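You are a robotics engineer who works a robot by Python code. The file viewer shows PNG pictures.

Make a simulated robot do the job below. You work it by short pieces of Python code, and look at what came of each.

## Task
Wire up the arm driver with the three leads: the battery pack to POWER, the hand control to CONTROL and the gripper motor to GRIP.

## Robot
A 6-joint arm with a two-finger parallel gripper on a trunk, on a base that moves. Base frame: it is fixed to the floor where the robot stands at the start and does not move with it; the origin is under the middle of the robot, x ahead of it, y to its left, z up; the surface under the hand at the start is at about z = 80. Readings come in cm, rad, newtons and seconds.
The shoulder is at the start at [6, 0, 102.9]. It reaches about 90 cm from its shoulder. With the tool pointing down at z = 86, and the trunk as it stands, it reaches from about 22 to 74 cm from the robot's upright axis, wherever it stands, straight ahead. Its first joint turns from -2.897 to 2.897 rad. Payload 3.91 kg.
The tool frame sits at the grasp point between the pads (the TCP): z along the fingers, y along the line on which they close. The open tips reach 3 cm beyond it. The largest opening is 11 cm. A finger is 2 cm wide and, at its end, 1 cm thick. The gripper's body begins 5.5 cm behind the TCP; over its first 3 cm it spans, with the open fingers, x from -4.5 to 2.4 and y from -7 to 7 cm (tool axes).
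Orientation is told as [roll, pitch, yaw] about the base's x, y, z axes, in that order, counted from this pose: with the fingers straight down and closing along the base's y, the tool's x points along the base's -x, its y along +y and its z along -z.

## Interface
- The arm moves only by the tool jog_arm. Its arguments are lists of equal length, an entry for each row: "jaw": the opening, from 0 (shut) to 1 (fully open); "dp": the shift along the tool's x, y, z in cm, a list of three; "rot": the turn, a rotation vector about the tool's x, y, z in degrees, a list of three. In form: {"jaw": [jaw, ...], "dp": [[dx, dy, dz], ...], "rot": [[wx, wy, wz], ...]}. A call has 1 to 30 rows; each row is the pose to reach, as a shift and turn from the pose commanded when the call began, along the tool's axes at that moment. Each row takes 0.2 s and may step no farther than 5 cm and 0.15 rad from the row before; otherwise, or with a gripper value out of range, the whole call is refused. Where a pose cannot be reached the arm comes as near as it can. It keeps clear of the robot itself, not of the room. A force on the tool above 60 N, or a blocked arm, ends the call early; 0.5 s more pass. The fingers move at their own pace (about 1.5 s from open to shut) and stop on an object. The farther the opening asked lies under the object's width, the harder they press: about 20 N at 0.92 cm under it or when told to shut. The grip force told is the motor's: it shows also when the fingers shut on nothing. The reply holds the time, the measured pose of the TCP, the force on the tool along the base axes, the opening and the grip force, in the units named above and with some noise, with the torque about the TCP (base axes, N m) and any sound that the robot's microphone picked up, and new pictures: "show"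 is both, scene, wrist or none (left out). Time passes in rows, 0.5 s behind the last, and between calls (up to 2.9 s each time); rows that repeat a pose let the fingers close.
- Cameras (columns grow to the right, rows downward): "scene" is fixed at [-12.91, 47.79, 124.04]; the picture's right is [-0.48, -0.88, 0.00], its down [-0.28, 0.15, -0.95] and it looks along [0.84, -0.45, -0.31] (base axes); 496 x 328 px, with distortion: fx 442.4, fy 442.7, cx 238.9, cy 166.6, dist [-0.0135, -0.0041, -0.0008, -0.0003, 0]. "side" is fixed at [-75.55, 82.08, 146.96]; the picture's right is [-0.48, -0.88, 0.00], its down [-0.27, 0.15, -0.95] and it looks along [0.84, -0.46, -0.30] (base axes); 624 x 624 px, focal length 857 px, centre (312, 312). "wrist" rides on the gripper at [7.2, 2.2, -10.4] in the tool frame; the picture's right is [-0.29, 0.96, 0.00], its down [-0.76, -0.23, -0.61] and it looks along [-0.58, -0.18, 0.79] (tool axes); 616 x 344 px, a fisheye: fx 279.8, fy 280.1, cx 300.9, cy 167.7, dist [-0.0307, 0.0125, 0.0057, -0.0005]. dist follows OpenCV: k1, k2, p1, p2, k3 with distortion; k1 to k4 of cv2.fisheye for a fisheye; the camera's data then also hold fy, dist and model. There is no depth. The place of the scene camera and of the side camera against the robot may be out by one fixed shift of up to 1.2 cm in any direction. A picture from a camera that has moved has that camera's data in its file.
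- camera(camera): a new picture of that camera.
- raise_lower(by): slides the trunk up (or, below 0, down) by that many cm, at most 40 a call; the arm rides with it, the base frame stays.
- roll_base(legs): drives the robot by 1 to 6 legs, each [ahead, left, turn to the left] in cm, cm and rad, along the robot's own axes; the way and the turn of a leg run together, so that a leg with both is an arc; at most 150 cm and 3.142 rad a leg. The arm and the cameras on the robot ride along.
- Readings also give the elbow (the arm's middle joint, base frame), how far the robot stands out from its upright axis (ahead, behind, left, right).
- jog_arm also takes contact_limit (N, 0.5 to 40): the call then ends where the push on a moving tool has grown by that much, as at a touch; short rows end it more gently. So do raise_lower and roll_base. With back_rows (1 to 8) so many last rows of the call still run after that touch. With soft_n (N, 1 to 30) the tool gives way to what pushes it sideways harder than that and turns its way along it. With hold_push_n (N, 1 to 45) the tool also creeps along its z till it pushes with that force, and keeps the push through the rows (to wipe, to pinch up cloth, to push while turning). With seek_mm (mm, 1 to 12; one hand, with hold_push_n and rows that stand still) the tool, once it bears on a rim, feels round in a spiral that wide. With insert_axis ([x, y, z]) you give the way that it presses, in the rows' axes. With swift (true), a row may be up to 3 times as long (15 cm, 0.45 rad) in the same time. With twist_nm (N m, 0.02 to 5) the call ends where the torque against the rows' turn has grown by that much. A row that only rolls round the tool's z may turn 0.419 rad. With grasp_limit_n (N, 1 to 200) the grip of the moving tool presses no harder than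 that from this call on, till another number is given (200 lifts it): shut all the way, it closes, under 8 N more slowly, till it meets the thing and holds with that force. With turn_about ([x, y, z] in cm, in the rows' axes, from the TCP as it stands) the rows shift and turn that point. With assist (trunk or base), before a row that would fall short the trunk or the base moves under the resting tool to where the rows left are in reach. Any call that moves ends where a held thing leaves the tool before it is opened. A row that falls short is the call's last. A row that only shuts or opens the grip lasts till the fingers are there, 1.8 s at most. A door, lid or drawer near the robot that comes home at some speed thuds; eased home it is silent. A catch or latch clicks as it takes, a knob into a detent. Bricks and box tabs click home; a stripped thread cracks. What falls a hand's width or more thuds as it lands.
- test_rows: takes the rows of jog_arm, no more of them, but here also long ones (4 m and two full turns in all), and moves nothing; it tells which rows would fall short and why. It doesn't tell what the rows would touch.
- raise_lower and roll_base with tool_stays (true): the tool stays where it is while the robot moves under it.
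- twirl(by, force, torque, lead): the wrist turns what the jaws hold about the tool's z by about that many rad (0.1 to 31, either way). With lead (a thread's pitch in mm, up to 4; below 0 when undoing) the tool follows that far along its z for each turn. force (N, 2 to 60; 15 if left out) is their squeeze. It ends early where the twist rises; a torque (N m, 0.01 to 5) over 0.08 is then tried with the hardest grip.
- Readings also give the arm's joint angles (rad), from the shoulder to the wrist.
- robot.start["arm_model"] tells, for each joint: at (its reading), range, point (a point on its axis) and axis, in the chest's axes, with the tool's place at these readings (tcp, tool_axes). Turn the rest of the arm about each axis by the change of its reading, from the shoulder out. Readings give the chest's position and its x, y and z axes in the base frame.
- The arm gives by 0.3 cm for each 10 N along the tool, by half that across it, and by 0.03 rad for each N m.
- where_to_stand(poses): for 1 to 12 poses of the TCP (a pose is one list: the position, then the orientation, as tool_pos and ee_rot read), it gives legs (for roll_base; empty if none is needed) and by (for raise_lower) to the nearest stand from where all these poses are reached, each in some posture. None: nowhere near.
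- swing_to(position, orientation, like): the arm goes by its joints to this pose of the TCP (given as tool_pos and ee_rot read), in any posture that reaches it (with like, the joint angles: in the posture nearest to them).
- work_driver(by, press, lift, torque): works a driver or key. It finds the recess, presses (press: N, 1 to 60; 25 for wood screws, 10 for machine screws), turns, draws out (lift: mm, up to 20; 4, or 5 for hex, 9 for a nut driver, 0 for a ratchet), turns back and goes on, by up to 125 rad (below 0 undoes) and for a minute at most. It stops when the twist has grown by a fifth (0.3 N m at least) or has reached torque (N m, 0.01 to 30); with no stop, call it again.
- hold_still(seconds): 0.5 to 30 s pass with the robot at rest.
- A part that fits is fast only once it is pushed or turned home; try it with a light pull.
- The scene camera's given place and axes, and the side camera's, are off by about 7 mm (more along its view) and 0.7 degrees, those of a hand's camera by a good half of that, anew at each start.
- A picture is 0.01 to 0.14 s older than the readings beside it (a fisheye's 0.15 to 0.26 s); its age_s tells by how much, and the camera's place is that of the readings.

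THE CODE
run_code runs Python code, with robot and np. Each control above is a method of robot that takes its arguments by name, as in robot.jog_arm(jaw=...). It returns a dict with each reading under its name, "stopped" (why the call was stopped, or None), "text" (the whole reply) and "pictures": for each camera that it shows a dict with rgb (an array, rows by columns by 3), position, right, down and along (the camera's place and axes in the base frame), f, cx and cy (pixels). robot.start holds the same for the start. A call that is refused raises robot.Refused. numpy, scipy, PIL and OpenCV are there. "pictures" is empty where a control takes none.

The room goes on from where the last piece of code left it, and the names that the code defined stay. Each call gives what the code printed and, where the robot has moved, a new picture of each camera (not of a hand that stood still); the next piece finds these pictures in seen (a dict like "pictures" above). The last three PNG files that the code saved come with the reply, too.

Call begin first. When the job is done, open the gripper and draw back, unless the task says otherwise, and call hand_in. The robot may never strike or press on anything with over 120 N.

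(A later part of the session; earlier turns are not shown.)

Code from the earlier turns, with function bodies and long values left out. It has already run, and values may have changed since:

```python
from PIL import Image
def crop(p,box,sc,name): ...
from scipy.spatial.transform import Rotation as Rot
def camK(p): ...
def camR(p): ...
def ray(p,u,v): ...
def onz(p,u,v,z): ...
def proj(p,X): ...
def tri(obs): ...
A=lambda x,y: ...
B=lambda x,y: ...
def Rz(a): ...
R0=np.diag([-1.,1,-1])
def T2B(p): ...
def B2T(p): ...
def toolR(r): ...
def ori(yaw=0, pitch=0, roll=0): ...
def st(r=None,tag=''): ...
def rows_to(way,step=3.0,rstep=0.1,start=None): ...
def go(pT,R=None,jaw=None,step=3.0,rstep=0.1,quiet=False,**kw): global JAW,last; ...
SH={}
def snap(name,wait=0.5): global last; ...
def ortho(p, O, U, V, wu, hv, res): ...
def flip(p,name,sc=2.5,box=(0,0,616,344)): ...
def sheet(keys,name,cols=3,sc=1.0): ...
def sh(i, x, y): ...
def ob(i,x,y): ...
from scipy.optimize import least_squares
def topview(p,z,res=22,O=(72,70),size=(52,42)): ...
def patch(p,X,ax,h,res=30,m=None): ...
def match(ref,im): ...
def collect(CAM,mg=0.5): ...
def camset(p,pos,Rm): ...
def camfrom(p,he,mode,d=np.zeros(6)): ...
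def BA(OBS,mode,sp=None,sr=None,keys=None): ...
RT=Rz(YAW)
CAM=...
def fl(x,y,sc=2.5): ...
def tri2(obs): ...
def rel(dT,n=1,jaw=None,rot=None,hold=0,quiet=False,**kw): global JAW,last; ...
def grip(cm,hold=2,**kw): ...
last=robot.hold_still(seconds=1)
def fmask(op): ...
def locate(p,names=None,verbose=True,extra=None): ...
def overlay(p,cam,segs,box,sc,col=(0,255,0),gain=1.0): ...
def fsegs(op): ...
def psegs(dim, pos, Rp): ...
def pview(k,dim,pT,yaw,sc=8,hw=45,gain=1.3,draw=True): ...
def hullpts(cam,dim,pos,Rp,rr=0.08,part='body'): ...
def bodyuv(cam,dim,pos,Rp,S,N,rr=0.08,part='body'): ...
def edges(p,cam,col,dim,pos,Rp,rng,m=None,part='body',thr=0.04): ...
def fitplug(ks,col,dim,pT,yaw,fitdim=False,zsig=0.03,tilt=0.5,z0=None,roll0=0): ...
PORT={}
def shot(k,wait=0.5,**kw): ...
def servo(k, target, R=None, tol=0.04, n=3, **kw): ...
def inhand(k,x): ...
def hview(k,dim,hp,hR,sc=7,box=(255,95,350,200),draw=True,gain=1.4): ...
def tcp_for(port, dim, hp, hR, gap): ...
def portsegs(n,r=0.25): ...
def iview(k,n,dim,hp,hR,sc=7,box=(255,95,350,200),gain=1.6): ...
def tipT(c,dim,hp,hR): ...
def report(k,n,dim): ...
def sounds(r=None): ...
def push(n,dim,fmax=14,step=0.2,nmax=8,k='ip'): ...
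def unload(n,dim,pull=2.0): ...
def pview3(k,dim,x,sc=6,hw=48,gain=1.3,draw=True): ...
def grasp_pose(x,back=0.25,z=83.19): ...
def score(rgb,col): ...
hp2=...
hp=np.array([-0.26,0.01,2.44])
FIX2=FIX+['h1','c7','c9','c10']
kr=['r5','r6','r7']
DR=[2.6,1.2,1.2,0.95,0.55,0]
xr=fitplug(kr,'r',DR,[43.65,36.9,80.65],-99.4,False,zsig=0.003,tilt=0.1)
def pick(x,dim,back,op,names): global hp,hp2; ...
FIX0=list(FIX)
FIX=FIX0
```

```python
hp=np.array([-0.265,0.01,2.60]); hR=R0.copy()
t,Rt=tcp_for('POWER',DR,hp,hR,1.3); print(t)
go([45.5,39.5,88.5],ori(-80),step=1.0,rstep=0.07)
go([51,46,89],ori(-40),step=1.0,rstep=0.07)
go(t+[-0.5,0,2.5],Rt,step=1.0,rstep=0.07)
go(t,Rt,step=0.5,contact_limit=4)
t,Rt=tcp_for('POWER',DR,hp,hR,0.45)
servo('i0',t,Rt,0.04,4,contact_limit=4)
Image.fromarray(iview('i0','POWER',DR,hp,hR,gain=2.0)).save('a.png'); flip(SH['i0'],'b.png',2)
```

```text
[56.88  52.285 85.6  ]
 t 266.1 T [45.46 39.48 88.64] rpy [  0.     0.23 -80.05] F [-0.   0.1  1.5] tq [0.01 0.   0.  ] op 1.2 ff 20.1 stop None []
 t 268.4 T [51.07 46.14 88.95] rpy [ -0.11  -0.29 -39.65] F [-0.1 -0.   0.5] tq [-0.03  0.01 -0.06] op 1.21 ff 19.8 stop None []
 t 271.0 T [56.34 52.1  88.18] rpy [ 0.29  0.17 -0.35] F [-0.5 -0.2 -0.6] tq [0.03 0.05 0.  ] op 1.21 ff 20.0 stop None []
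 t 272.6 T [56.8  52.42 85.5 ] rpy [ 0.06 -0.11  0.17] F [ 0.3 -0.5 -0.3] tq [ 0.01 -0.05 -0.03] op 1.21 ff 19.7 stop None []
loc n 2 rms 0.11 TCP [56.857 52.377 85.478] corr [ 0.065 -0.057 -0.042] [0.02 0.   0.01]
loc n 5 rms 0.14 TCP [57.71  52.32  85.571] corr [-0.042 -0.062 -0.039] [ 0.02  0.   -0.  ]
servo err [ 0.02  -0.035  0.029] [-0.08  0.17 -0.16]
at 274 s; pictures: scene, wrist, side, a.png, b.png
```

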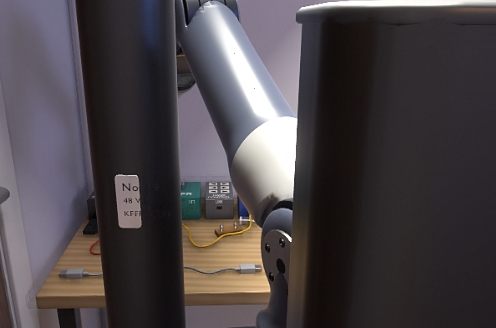

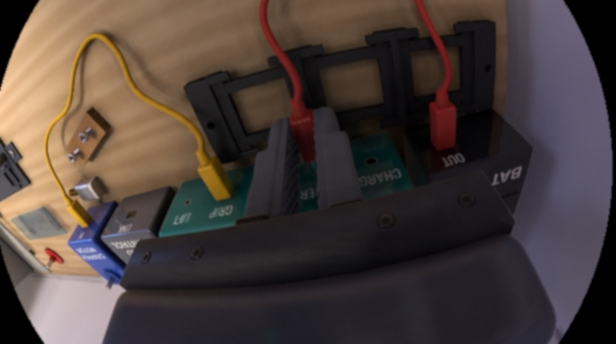

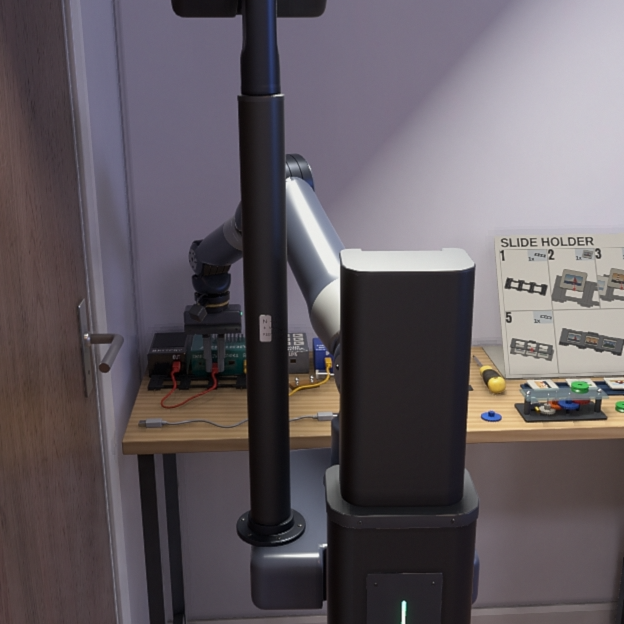

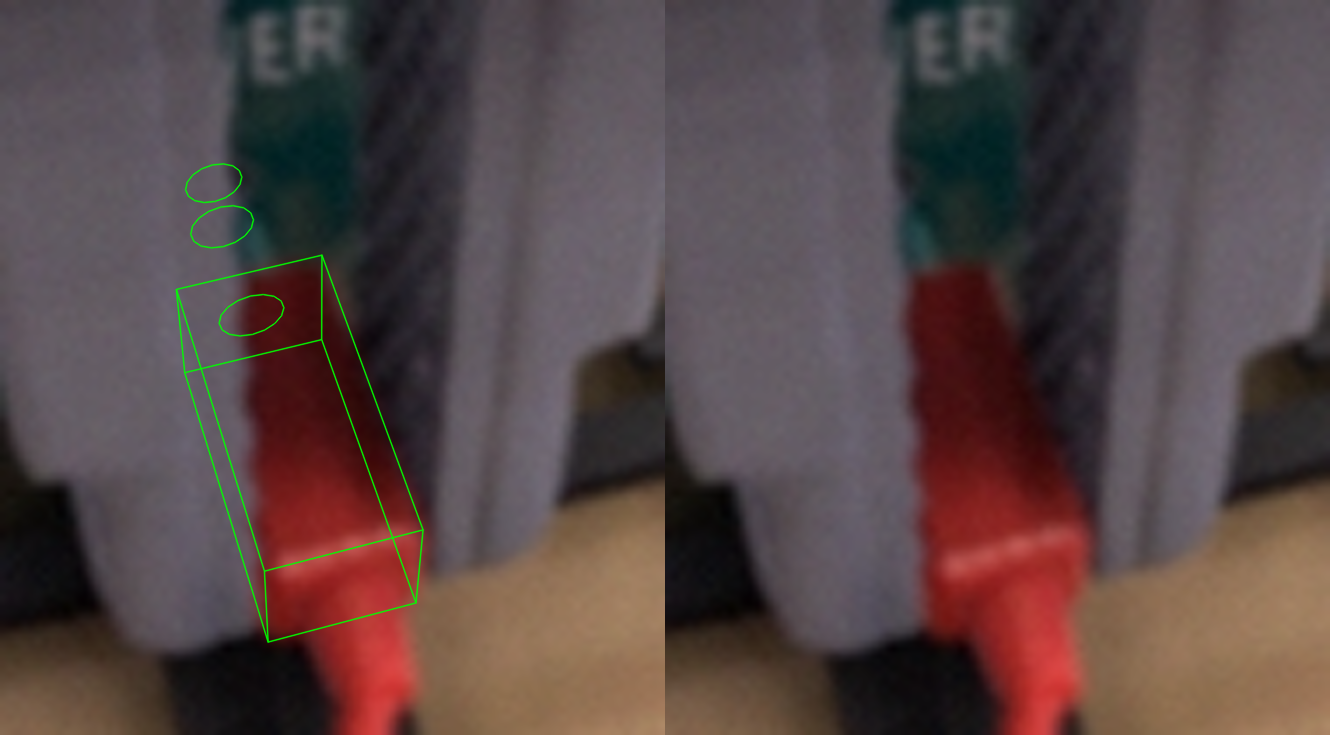

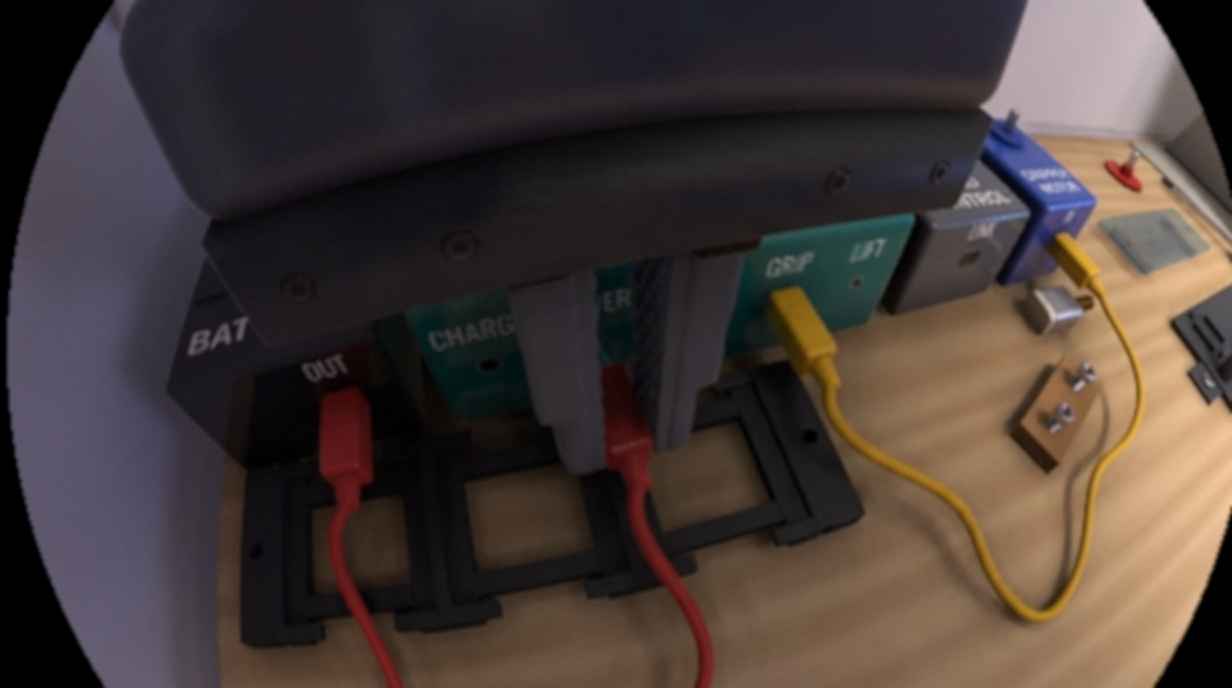

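```python
rel([0.9,-0.03,0.02],9,contact_limit=5); sounds()
c=report('i1','POWER',DR)
if (tipT(c,DR,hp,hR)-PORT['POWER'])[0]>0.17:
    push('POWER',DR,fmax=13,nmax=9)
    Image.fromarray(iview('ip','POWER',DR,hp,hR,gain=2.2)).save('a.png')
```

```text
t 276.9 T [58.31 52.29 85.59] rpy [ 0.17 -0.17  0.17] F [0.8 1.5 0.3] tq [0.05 0.   0.05] op 1.2 ff 20.4 stop stopped in row 9: the force on the tool changed by as much as was asked; the commanded pose now lies on the row's line, as far along as the tool got []
>> stopped in row 9: the force on the tool changed by as much as was asked; the commanded pose now lies on the row's line, as far along as the tool got
loc n 8 rms 0.16 TCP [58.405 52.274 85.592] corr [ 0.097 -0.002 -0.008] [ 0.03 -0.01  0.06]
tip-port [ 0.229  0.015 -0.005] meanF [ 0.8  2.5 -2.1] tq [ 0.08 -0.01  0.1 ]
loc n 8 rms 0.16 TCP [58.428 52.285 85.599] corr [ 0.101  0.002 -0.011] [ 0.05 -0.01  0.05]
tip-port [ 0.24   0.015 -0.008] meanF [-4.8  1.1 -1.5] tq [0.05 0.12 0.04]
loc n 8 rms 0.15 TCP [58.522 52.282 85.623] corr [-0.084  0.056 -0.047] [ 0.02 -0.01  0.04]
tip-port [0.322 0.014 0.003] meanF [-6.7  1.6 -1.1] tq [0.06 0.19 0.1 ]
loc n 8 rms 0.16 TCP [58.594 52.277 85.631] corr [ 0.088 -0.024 -0.079] [ 0.   -0.01  0.07]
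tip-port [0.388 0.013 0.006] meanF [-9.3  1.6 -0.3] tq [0.07 0.24 0.07]
>> heard: snap
loc n 8 rms 0.17 TCP [58.894 52.275 85.622] corr [ 0.031  0.008 -0.088] [ 0.02 -0.01  0.07]
tip-port [0.694 0.012 0.003] meanF [-7.8  1.8 -1.5] tq [0.07 0.26 0.01]
loc n 8 rms 0.15 TCP [59.043 52.277 85.615] corr [ 0.019 -0.021  0.025] [ 0.01 -0.01  0.04]
tip-port [ 0.843  0.012 -0.004] meanF [-8.3  1.7 -1.7] tq [0.03 0.26 0.05]
loc n 8 rms 0.15 TCP [59.063 52.288 85.622] corr [ 0.016 -0.009  0.022] [ 0.02 -0.01  0.05]
tip-port [ 0.847  0.016 -0.013] meanF [-13.6   1.   -0.6] tq [ 0.06  0.28 -0.02]
at 287 s; pictures: scene, wrist, side, a.png
```

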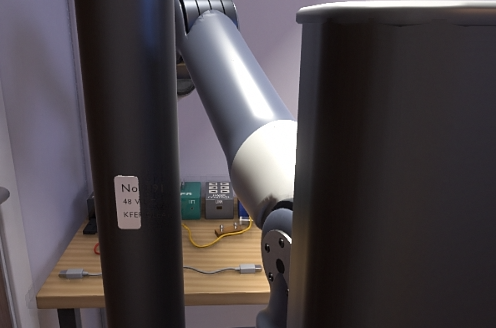

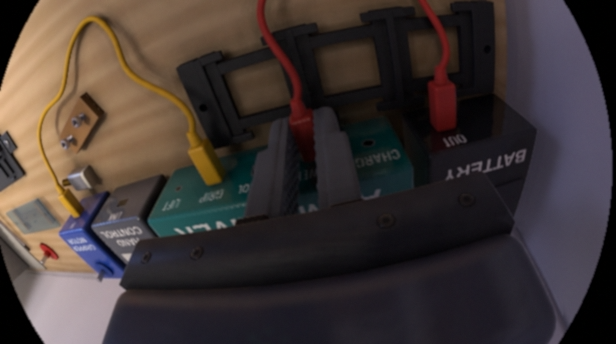

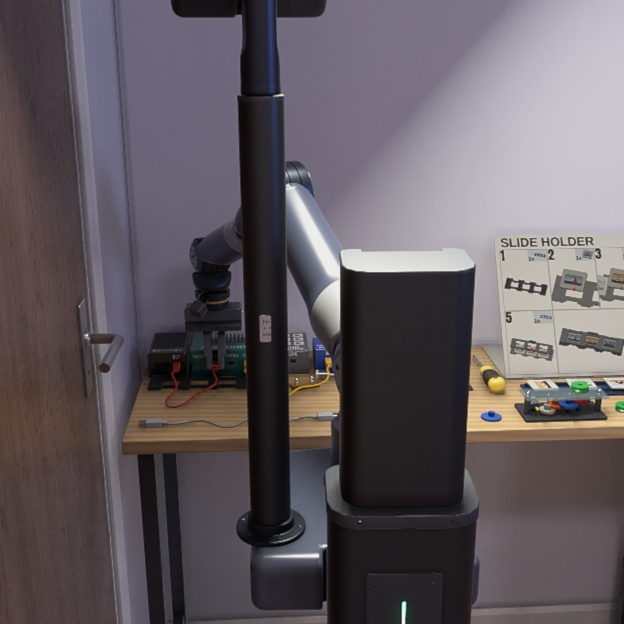

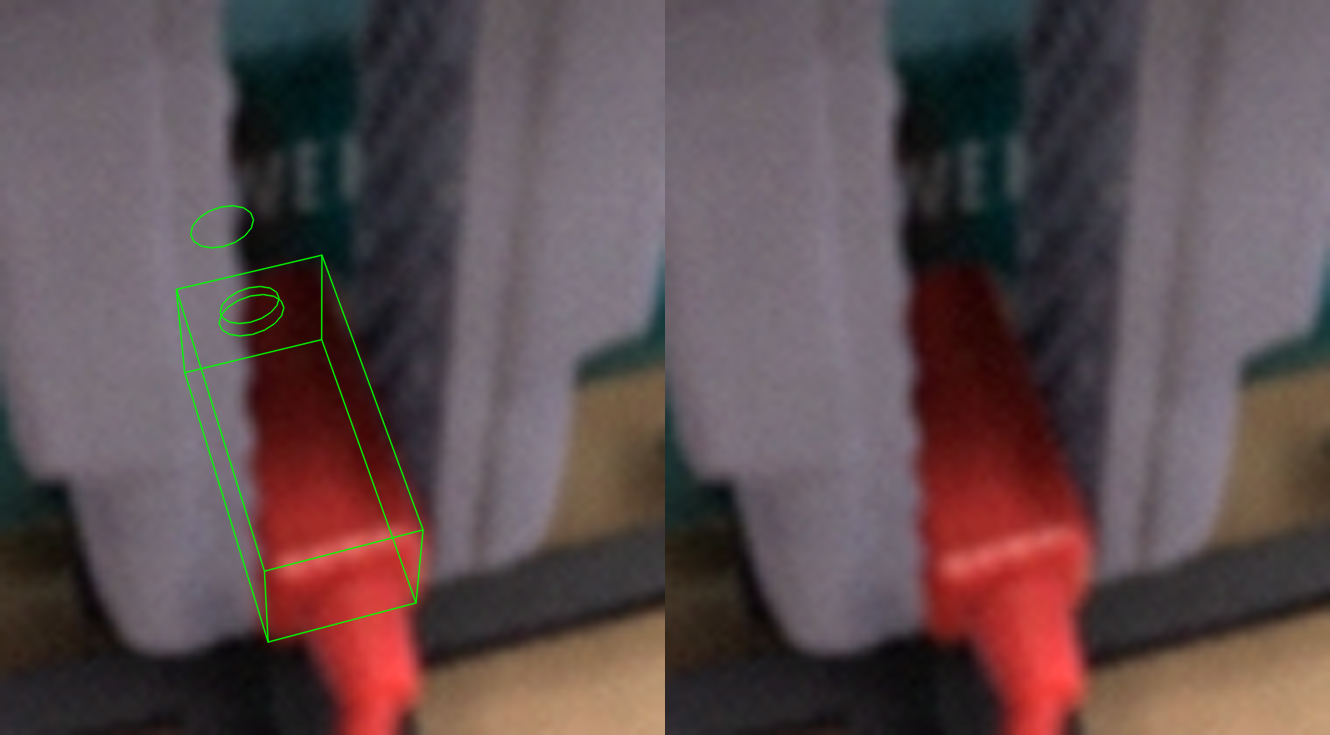

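```python
unload('POWER',DR)
rel([0.05,0,0],1,hold=1,quiet=True)
grip(2.1,hold=3); sounds(); shot('r0')
rel([-0.2,0,4],6,contact_limit=5); shot('r1')
FIX=[n for n in FIX if n!='POWER']; FIX2=FIX+['h1','c7','c9','c10']
go([44,56,93],ori(0,0),jaw=8/11); shot('o4',names=FIX2)
go([40,58.5,88],ori(10,20)); shot('e1',names=FIX2)
go([39,59.5,87.5],ori(55)); shot('e2',names=FIX2)
go([38,60.5,86.5],ori(90),jaw=4/11); grip(4); shot('e3',names=FIX2)
ke=['e1','e2','e3']
DG=[2.7,1.5,1.2,1.2,1.2,0.75]; xg=np.array([38.0,62.4,80.65,91,0,0])
Image.fromarray(np.vstack([np.hstack([pview3(k,DG,xg,6,48,draw=d,gain=1.4) for k in ke]) for d in(0,1)])).save('a.png')
flip(SH['o4'],'b.png',2)
```

```text
loc n 8 rms 0.17 TCP [59.051 52.287 85.599] corr [ 0.026 -0.011  0.009] [ 0.1  -0.    0.02]
tip-port [ 0.856  0.015 -0.015] meanF [-6.6  1.2 -1.6] tq [0.06 0.19 0.03]
loc n 8 rms 0.15 TCP [59.031 52.279 85.599] corr [ 0.015 -0.015  0.029] [ 0.05 -0.01  0.02]
tip-port [ 0.849  0.012 -0.003] meanF [-1.8  1.5 -2.4] tq [0.02 0.11 0.05]
loc n 8 rms 0.17 TCP [59.005 52.27  85.596] corr [ 0.012 -0.025  0.036] [ 0.08 -0.01 -0.06]
tip-port [0.841 0.008 0.011] meanF [ 3.2  1.1 -3.4] tq [0.05 0.02 0.  ]
 t 292.7 T [58.89 52.45 85.61] rpy [-0.11 -0.06  0.05] F [ 0.2 -0.2 -0.9] tq [0.02 0.01 0.02] op 2.1 ff 0.0 stop None []
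loc n 6 rms 0.19 TCP [59.022 52.418 85.58 ] corr [ 0.136 -0.036 -0.04 ] [ 0.04 -0.    0.03]
 t 295.2 T [58.89 52.33 89.7 ] rpy [-0.11 -0.06  0.05] F [ 0.4  0.6 -0.3] tq [ 0.01  0.   -0.01] op 2.1 ff 0.1 stop None []
loc n 6 rms 0.08 TCP [58.87 52.34 89.73] corr [-0.022  0.016  0.05 ] [0.02 0.   0.01]
 t 297.3 T [43.92 55.92 93.17] rpy [-0.17 -0.23  0.11] F [-0.4 -0.1 -0.4] tq [0.02 0.02 0.02] op 7.95 ff 0.1 stop None []
loc n 4 rms 0.25 TCP [43.988 55.98  93.085] corr [-0.002  0.088 -0.065] [ 0.04 -0.05  0.01]
 t 299.1 T [39.91 58.67 88.03] rpy [  0.4  -20.     9.68] F [-0.1 -0.3  0. ] tq [0.03 0.   0.01] op 7.95 ff 0.0 stop None []
loc n 4 rms 0.64 TCP [39.95  58.557 87.864] corr [-0.009 -0.099 -0.186] [ 0.03 -0.03  0.03]
 t 301.7 T [39.02 59.6  87.41] rpy [ 0.11  0.11 54.89] F [ 0.4 -0.1  0.4] tq [ 0.02 -0.    0.01] op 7.95 ff 0.1 stop None []
loc n 8 rms 0.18 TCP [38.92  59.456 87.339] corr [-0.07  -0.151 -0.051] [-0.03  0.01  0.19]
 t 304.1 T [37.91 60.41 86.43] rpy [-0.17  0.52 90.41] F [ 0.1  0.4 -0.1] tq [-0.02 -0.01  0.02] op 4.04 ff 0.1 stop None []
 t 304.8 T [37.95 60.39 86.46] rpy [-0.23  0.52 90.12] F [ 0.4 -0.5 -1.4] tq [ 0.03  0.   -0.01] op 4.04 ff 0.0 stop None []
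loc n 3 rms 0.14 TCP [37.876 60.52  86.338] corr [-0.078  0.125 -0.122] [-0.    0.01  0.02]
at 305 s; pictures: scene, wrist, side, a.png, b.png
```

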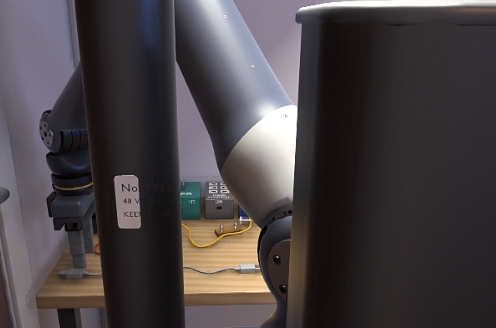

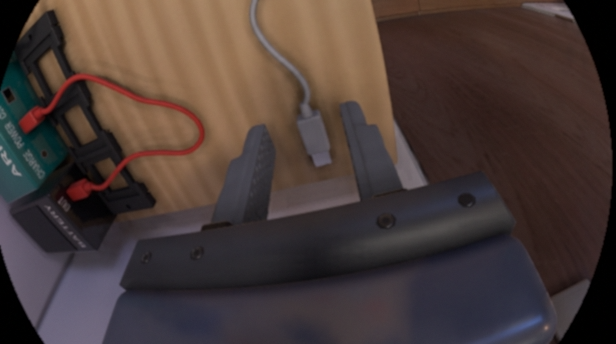

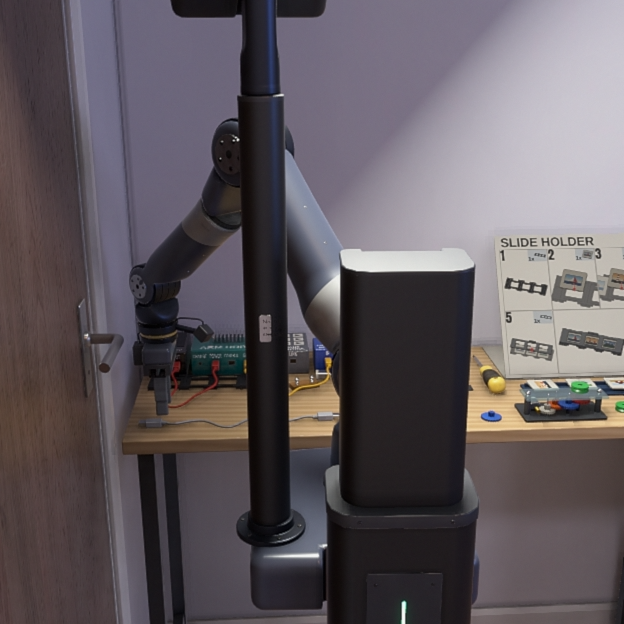

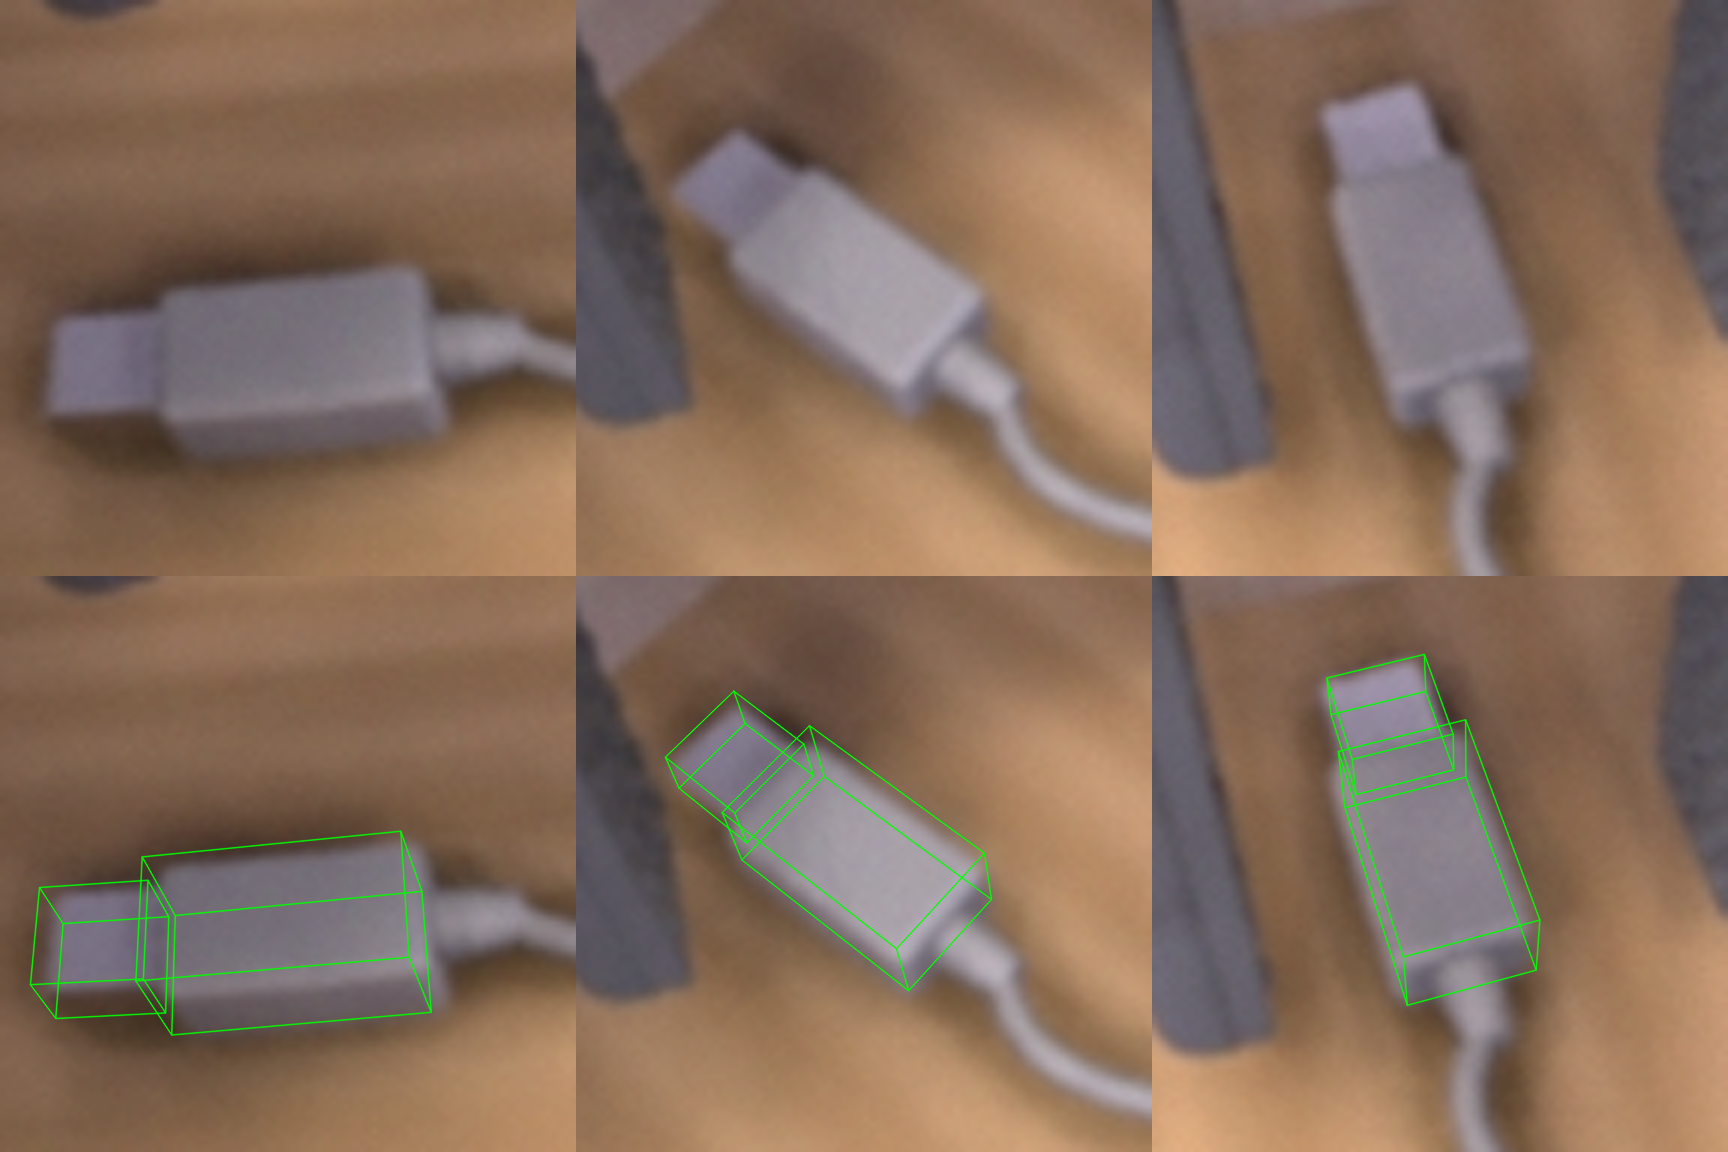

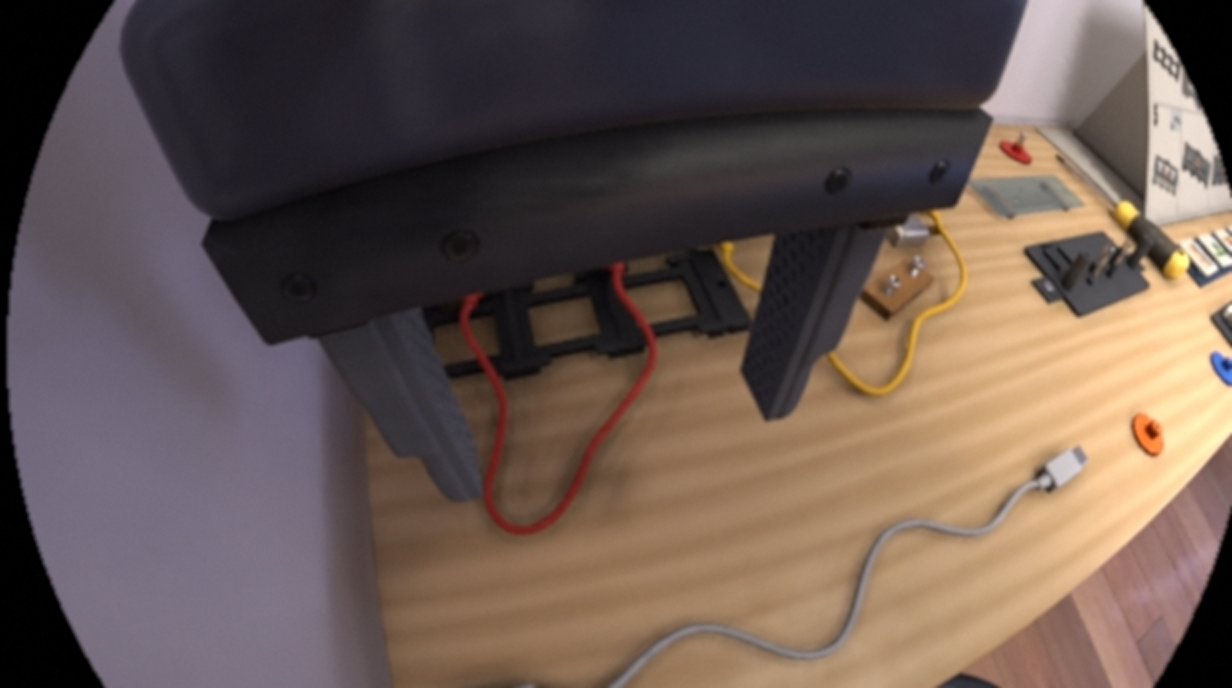

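```python
def fitgrey(ks,dim,x0,fitdim=False,zsig=0.01,tilt=0.2):
    x=np.r_[x0[:6],dim].astype(float); x0=x.copy()
    def un(x): return list(x[6:12]),T2B(x[:3]),RT@Rot.from_euler('ZYX',x[3:6],degrees=True).as_matrix()
    for rng in(5,3,2.5,2):
        D={(k,pt):edges(SH[k],CAM[k],'g',*un(x),rng,m=fmask(SH[k]['l']['opening']),part=pt) for k in ks for pt in('body','pin')}
        def f(x):
            o=[((bodyuv(CAM[k],*un(x),S,N,part=pt)-E)*N).sum(1)/0.3 for (k,pt),(S,N,E) in D.items() if len(S)]
            o=np.concatenate(o); o=np.sign(o)*np.sqrt(2*(np.sqrt(1+o**2)-1))
            sg=np.array([0.002,0.1,0.1,0.1,0.1,0.05]) if fitdim else 0.002
            return np.r_[o,(x[6:]-x0[6:])/sg,(x[2]-x0[2])/zsig,(x[4]-x0[4])/tilt,(x[5]-x0[5])/tilt]
        so=least_squares(f,x,x_scale=[.1,.1,.1,1,1,1]+[.1]*6); x=so.x
    print('plug',x[:3],'ypr',x[3:6].round(1),'dim',x[6:],'n',sum(len(d[0]) for d in D.values()),'med px %.2f'%(0.3*np.median(abs(so.fun))))
    return x
for k in ke: CAM[k]=locate(SH[k],FIX)
kg=['e2','e3','r4','touch','f2','w9']
xg=fitgrey(kg,DG,[37.97,62.28,80.65,91,0,0],True,zsig=0.2)
Image.fromarray(np.vstack([np.hstack([pview3(k,list(xg[6:]),xg,6,48,gain=1.4) for k in kk]) for kk in(kg[:3],kg[3:])])).save('a.png')
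```

```text
few landmarks ['lIN']
loc n 6 rms 0.14 TCP [38.937 59.544 87.347] corr [-0.053 -0.063 -0.043] [-0.03  0.01 -0.  ]
loc n 3 rms 0.14 TCP [37.876 60.52  86.338] corr [-0.078  0.125 -0.122] [-0.    0.01  0.02]
plug [37.935 62.329 80.687] ypr [90.8 -0.2  0.3] dim [2.7   1.564 1.153 1.219 1.235 0.817] n 352 med px 0.28
at 305 s; pictures: a.png
```

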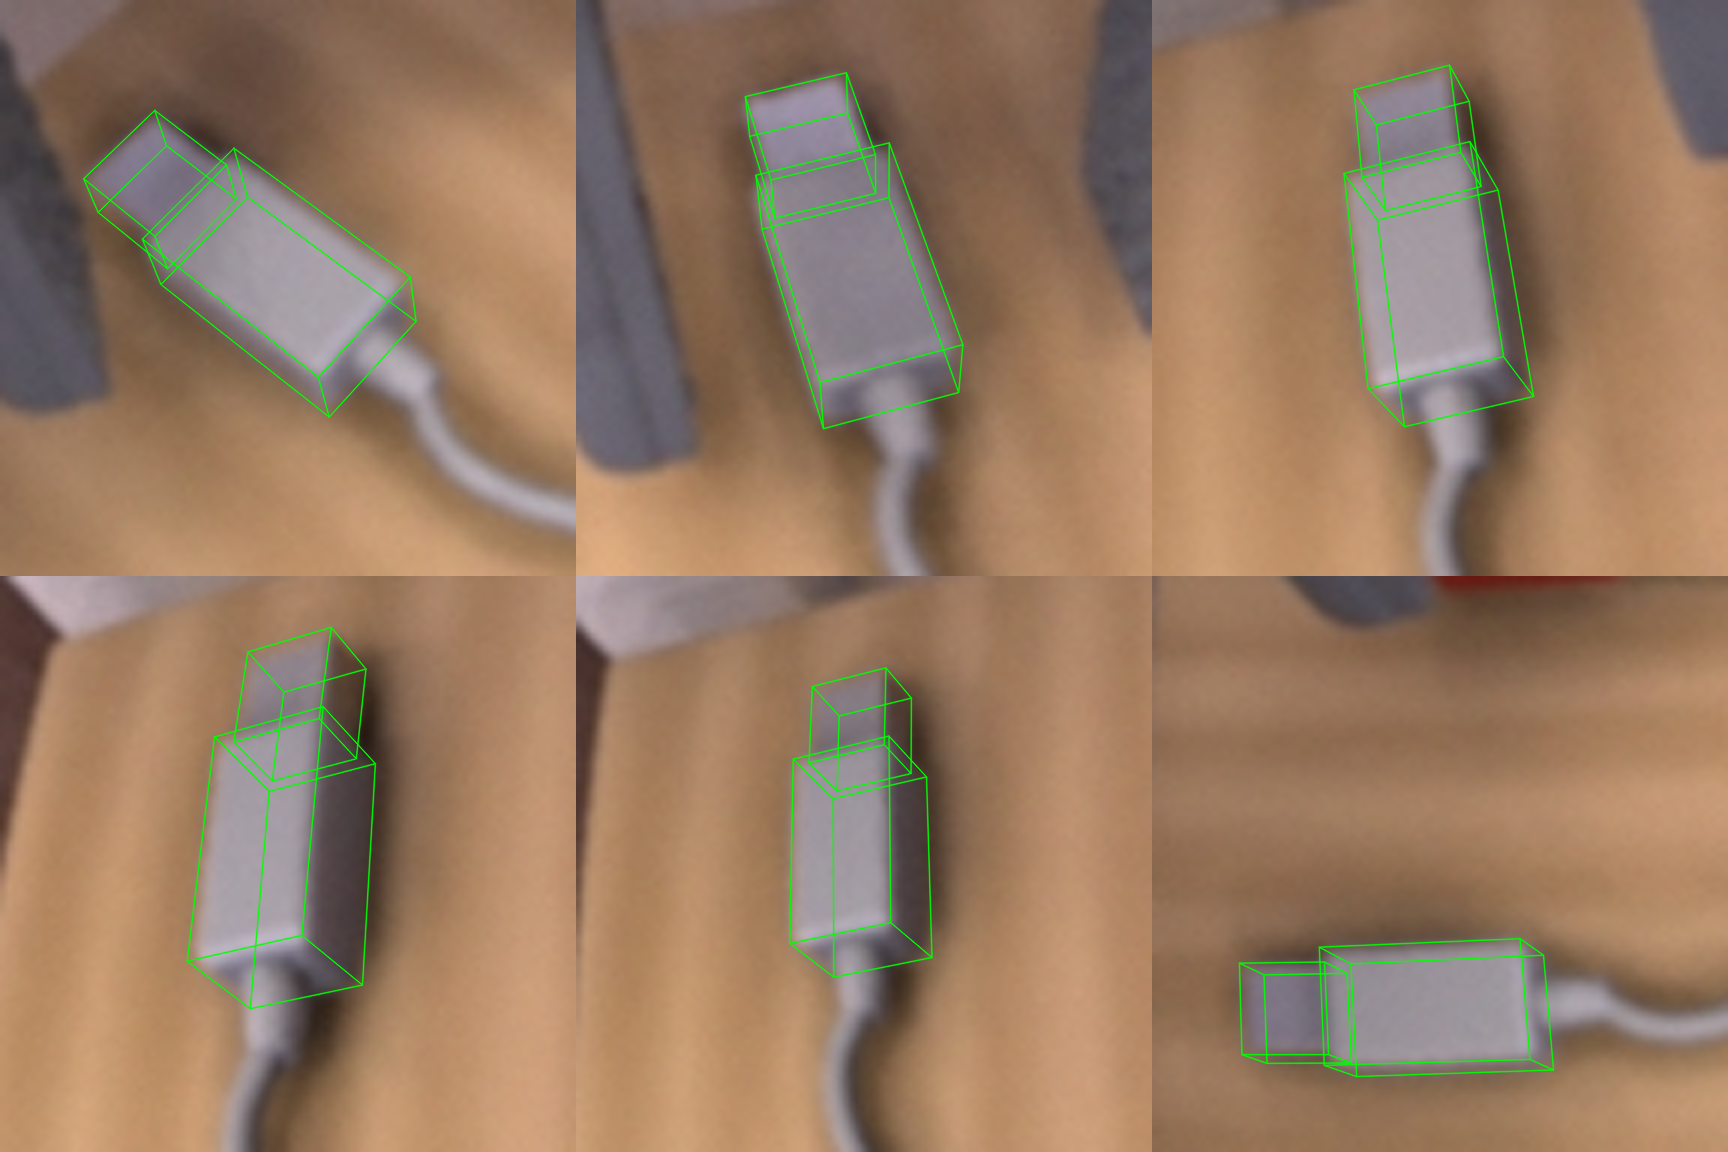

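```python
DG=[2.62,1.5,1.18,1.2,1.2,0.76]; xg=np.array([37.935,62.32,80.65,90.8,0,0])
g,Rg=grasp_pose(xg,back=0.3)
go(g+[0,0,2.5],Rg,jaw=3.1/11,step=0.5,contact_limit=6)
if not last['stopped']: pick(xg,DG,0.3,3.1,FIX)
```

```text
t 306.6 T [37.98 62.03 85.47] rpy [-0.17 -0.29 90.75] F [-0.1 -0.4  0.4] tq [-0.03  0.01  0.01] op 3.15 ff 0.1 stop None []
 t 307.1 T [37.79 62.02 84.93] rpy [ 0.4   0.17 90.7 ] F [-0.5 -0.4 -0.1] tq [-0.03  0.02 -0.04] op 3.15 ff 0.1 stop None []
loc n 2 rms 0.10 TCP [37.815 62.026 84.951] corr [0.035 0.015 0.011] [-0.01 -0.    0.01]
loc n 2 rms 0.12 TCP [38.024 61.995 84.835] corr [-0.005  0.023 -0.095] [-0.01  0.01  0.01]
loc n 2 rms 0.10 TCP [37.887 62.024 84.746] corr [-0.018  0.165 -0.064] [-0.01  0.01  0.02]
servo err [ 0.062 -0.004  0.044] [-0.28  0.1   0.02]
 t 311.3 T [37.94 62.03 83.24] rpy [-0.11 -0.17 90.75] F [0.2 1.  0.4] tq [-0.01  0.03  0.  ] op 3.15 ff 0.0 stop None []
few landmarks ['lOUT']
 t 313.2 T [37.94 62.01 83.21] rpy [-0.06 -0.17 90.75] F [-0.4  0.1  0.1] tq [-0.02  0.02  0.02] op 1.51 ff 20.0 stop None []
few landmarks ['lOUT']
[-0.306 -0.     2.561] [-0.265  0.008  2.611]
 t 315.2 T [37.86 61.95 86.29] rpy [-0.06 -0.17 90.75] F [ 0.2 -0.4  0.1] tq [ 0.02  0.01 -0.03] op 1.51 ff 20.0 stop None []
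loc n 3 rms 0.15 TCP [37.846 61.973 86.13 ] corr [-0.013  0.014 -0.15 ] [-0.    0.01  0.01]
at 316 s; pictures: scene, wrist, side, a.png
```

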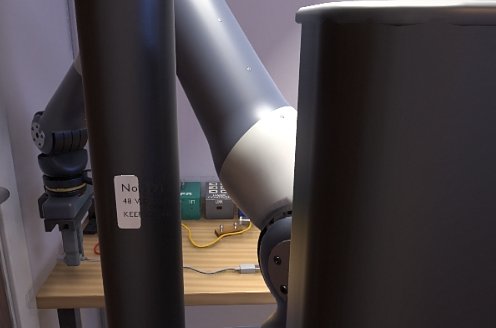

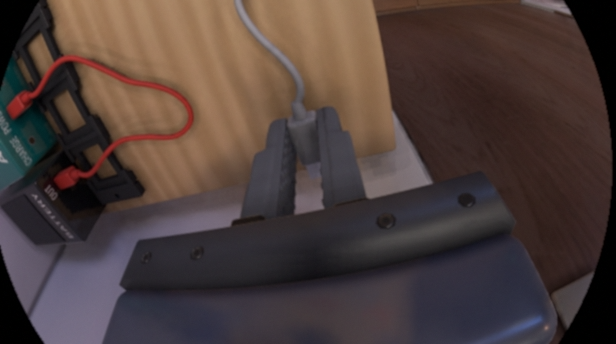

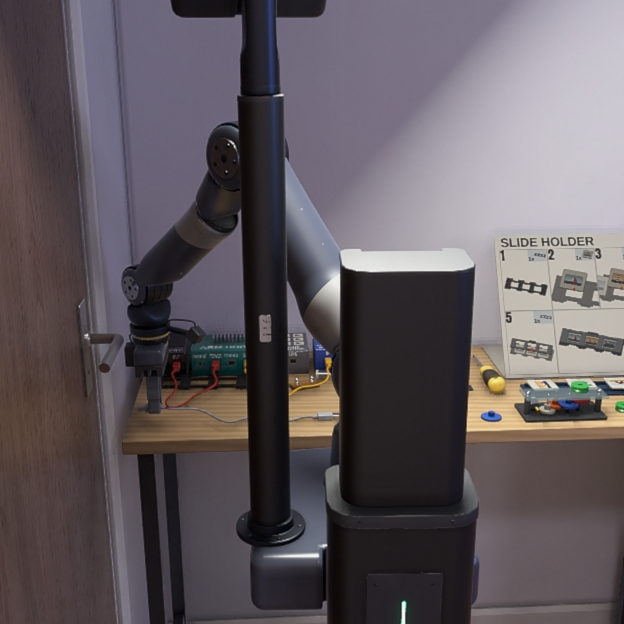

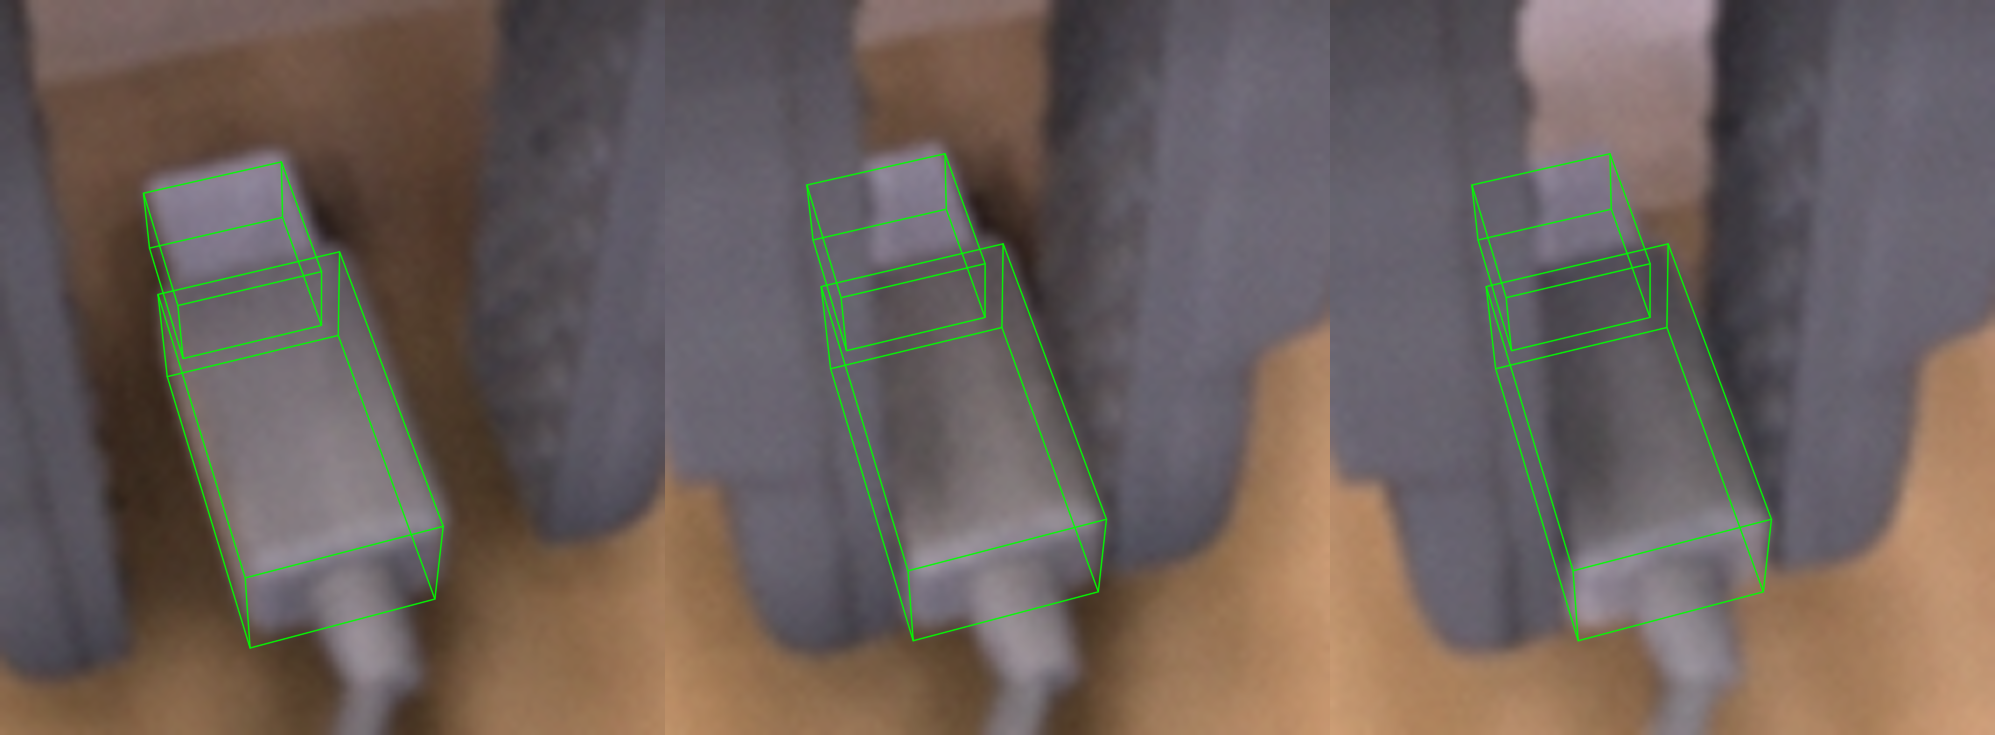

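```python
hp=np.array([-0.35,0.01,2.48]); hR=R0.copy()
t,Rt=tcp_for('CTRL',DG,hp,hR,1.3); print(t)
go([40,58.5,89.5],ori(85),step=1.0,rstep=0.07)
go([48,54.5,90],ori(50),step=1.0,rstep=0.07)
go(t+[-1,0,3.5],Rt,step=1.0,rstep=0.07)
go(t+[0,0,1.8],Rt,step=0.6); shot('i00')
flip(SH['i00'],'b.png',2)
```

```text
[56.535 49.085 85.49 ]
 t 317.4 T [40.14 58.72 89.54] rpy [ 0.11  0.46 85.14] F [-0.4 -0.5 -0.2] tq [-0.02  0.    0.01] op 1.51 ff 19.5 stop None []
 t 319.7 T [47.89 54.31 89.81] rpy [-0.23  0.   49.84] F [-0.6 -0.5  0.7] tq [ 0.02  0.01 -0.01] op 1.52 ff 20.2 stop None []
 t 323.1 T [55.6  49.06 88.99] rpy [0.29 0.06 0.34] F [-0.2  0.1  0.5] tq [-0.01 -0.04  0.02] op 1.52 ff 20.1 stop None []
 t 324.2 T [56.41 49.15 87.28] rpy [ 0.06 -0.29 -0.12] F [-0.4  0.8  0.1] tq [-0.   -0.01 -0.02] op 1.52 ff 20.4 stop None []
loc n 5 rms 0.13 TCP [56.366 49.11  87.315] corr [-0.048 -0.042  0.005] [ 0.03 -0.   -0.03]
at 325 s; pictures: scene, wrist, side, b.png
```

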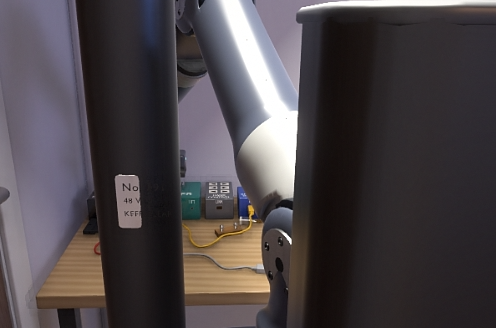

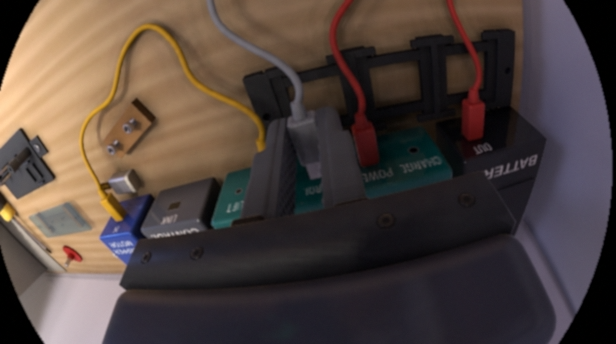

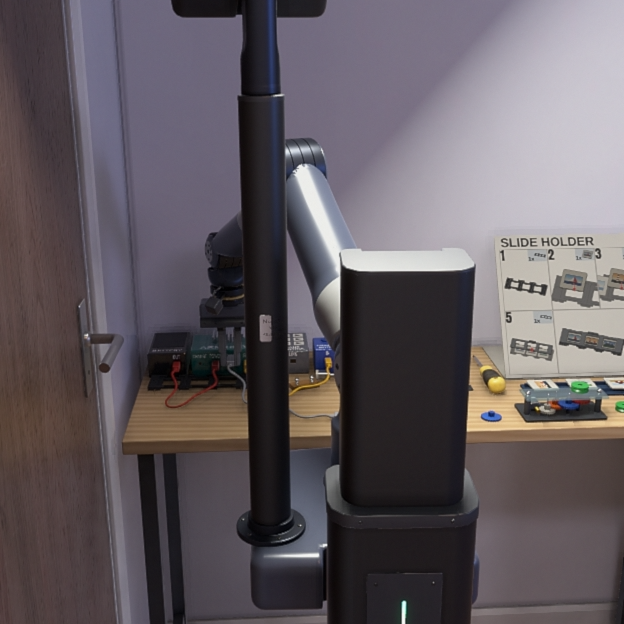

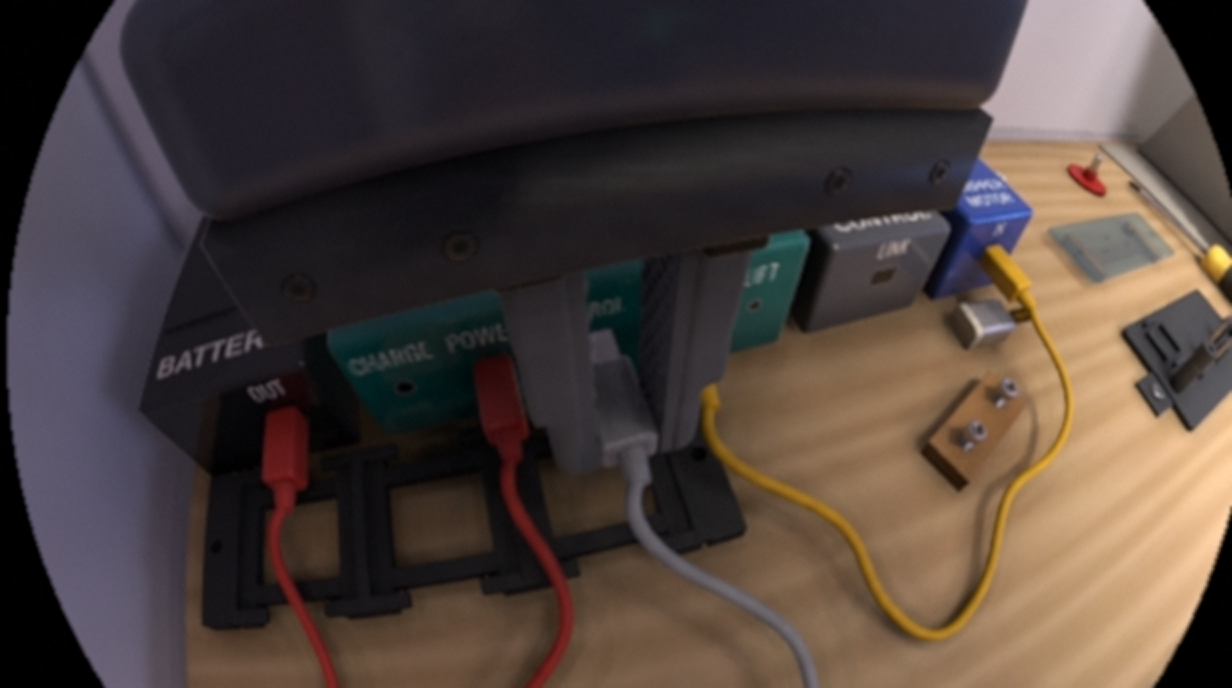

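```python
t,Rt=tcp_for('CTRL',DG,hp,hR,0.6)
e=t-B2T(CAM['i00']['TP'])
rel([e[0],e[1],0],2,quiet=True); rel([0,0,e[2]],6,contact_limit=4)
t,Rt=tcp_for('CTRL',DG,hp,hR,0.4)
servo('i0',t,Rt,0.035,5,contact_limit=4)
def portsegs(n,r=0.25):
    if n in('CTRL','LINK'): return [np.array([T2B(PORT[n]+[0,a*0.625,b*0.4]) for a,b in((1,1),(1,-1),(-1,-1),(-1,1),(1,1))])]
    a=np.linspace(0,2*np.pi,17); return [np.array([T2B(PORT[n]+[0,r*np.cos(q),r*np.sin(q)]) for q in a])]
Image.fromarray(iview('i0','CTRL',DG,hp,hR,gain=2.0)).save('a.png')
```

```text
t 327.1 T [57.27 49.06 85.48] rpy [ 0.06 -0.17 -0.12] F [-0.4  0.  -0.8] tq [ 0.02 -0.04  0.  ] op 1.52 ff 19.8 stop None []
loc n 4 rms 0.08 TCP [57.293 49.095 85.552] corr [0.023 0.032 0.042] [ 0.02 -0.   -0.04]
loc n 5 rms 0.09 TCP [57.419 49.086 85.463] corr [-0.088  0.013  0.003] [ 0.09  0.01 -0.04]
loc n 5 rms 0.09 TCP [57.475 49.08  85.457] corr [ 0.055  0.079 -0.003] [ 0.07  0.   -0.07]
loc n 5 rms 0.08 TCP [57.47  49.175 85.503] corr [-0.125  0.006 -0.017] [ 0.15  0.04 -0.06]
loc n 5 rms 0.07 TCP [57.424 49.037 85.502] corr [-0.055  0.043  0.102] [ 0.08  0.01 -0.03]
loc n 5 rms 0.11 TCP [57.44  49.041 85.48 ] corr [-0.052  0.051  0.09 ] [ 0.02 -0.    0.08]
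servo err [-0.005  0.044  0.01 ] [-0.02 -0.17 -0.08]
at 333 s; pictures: scene, wrist, side, a.png
```

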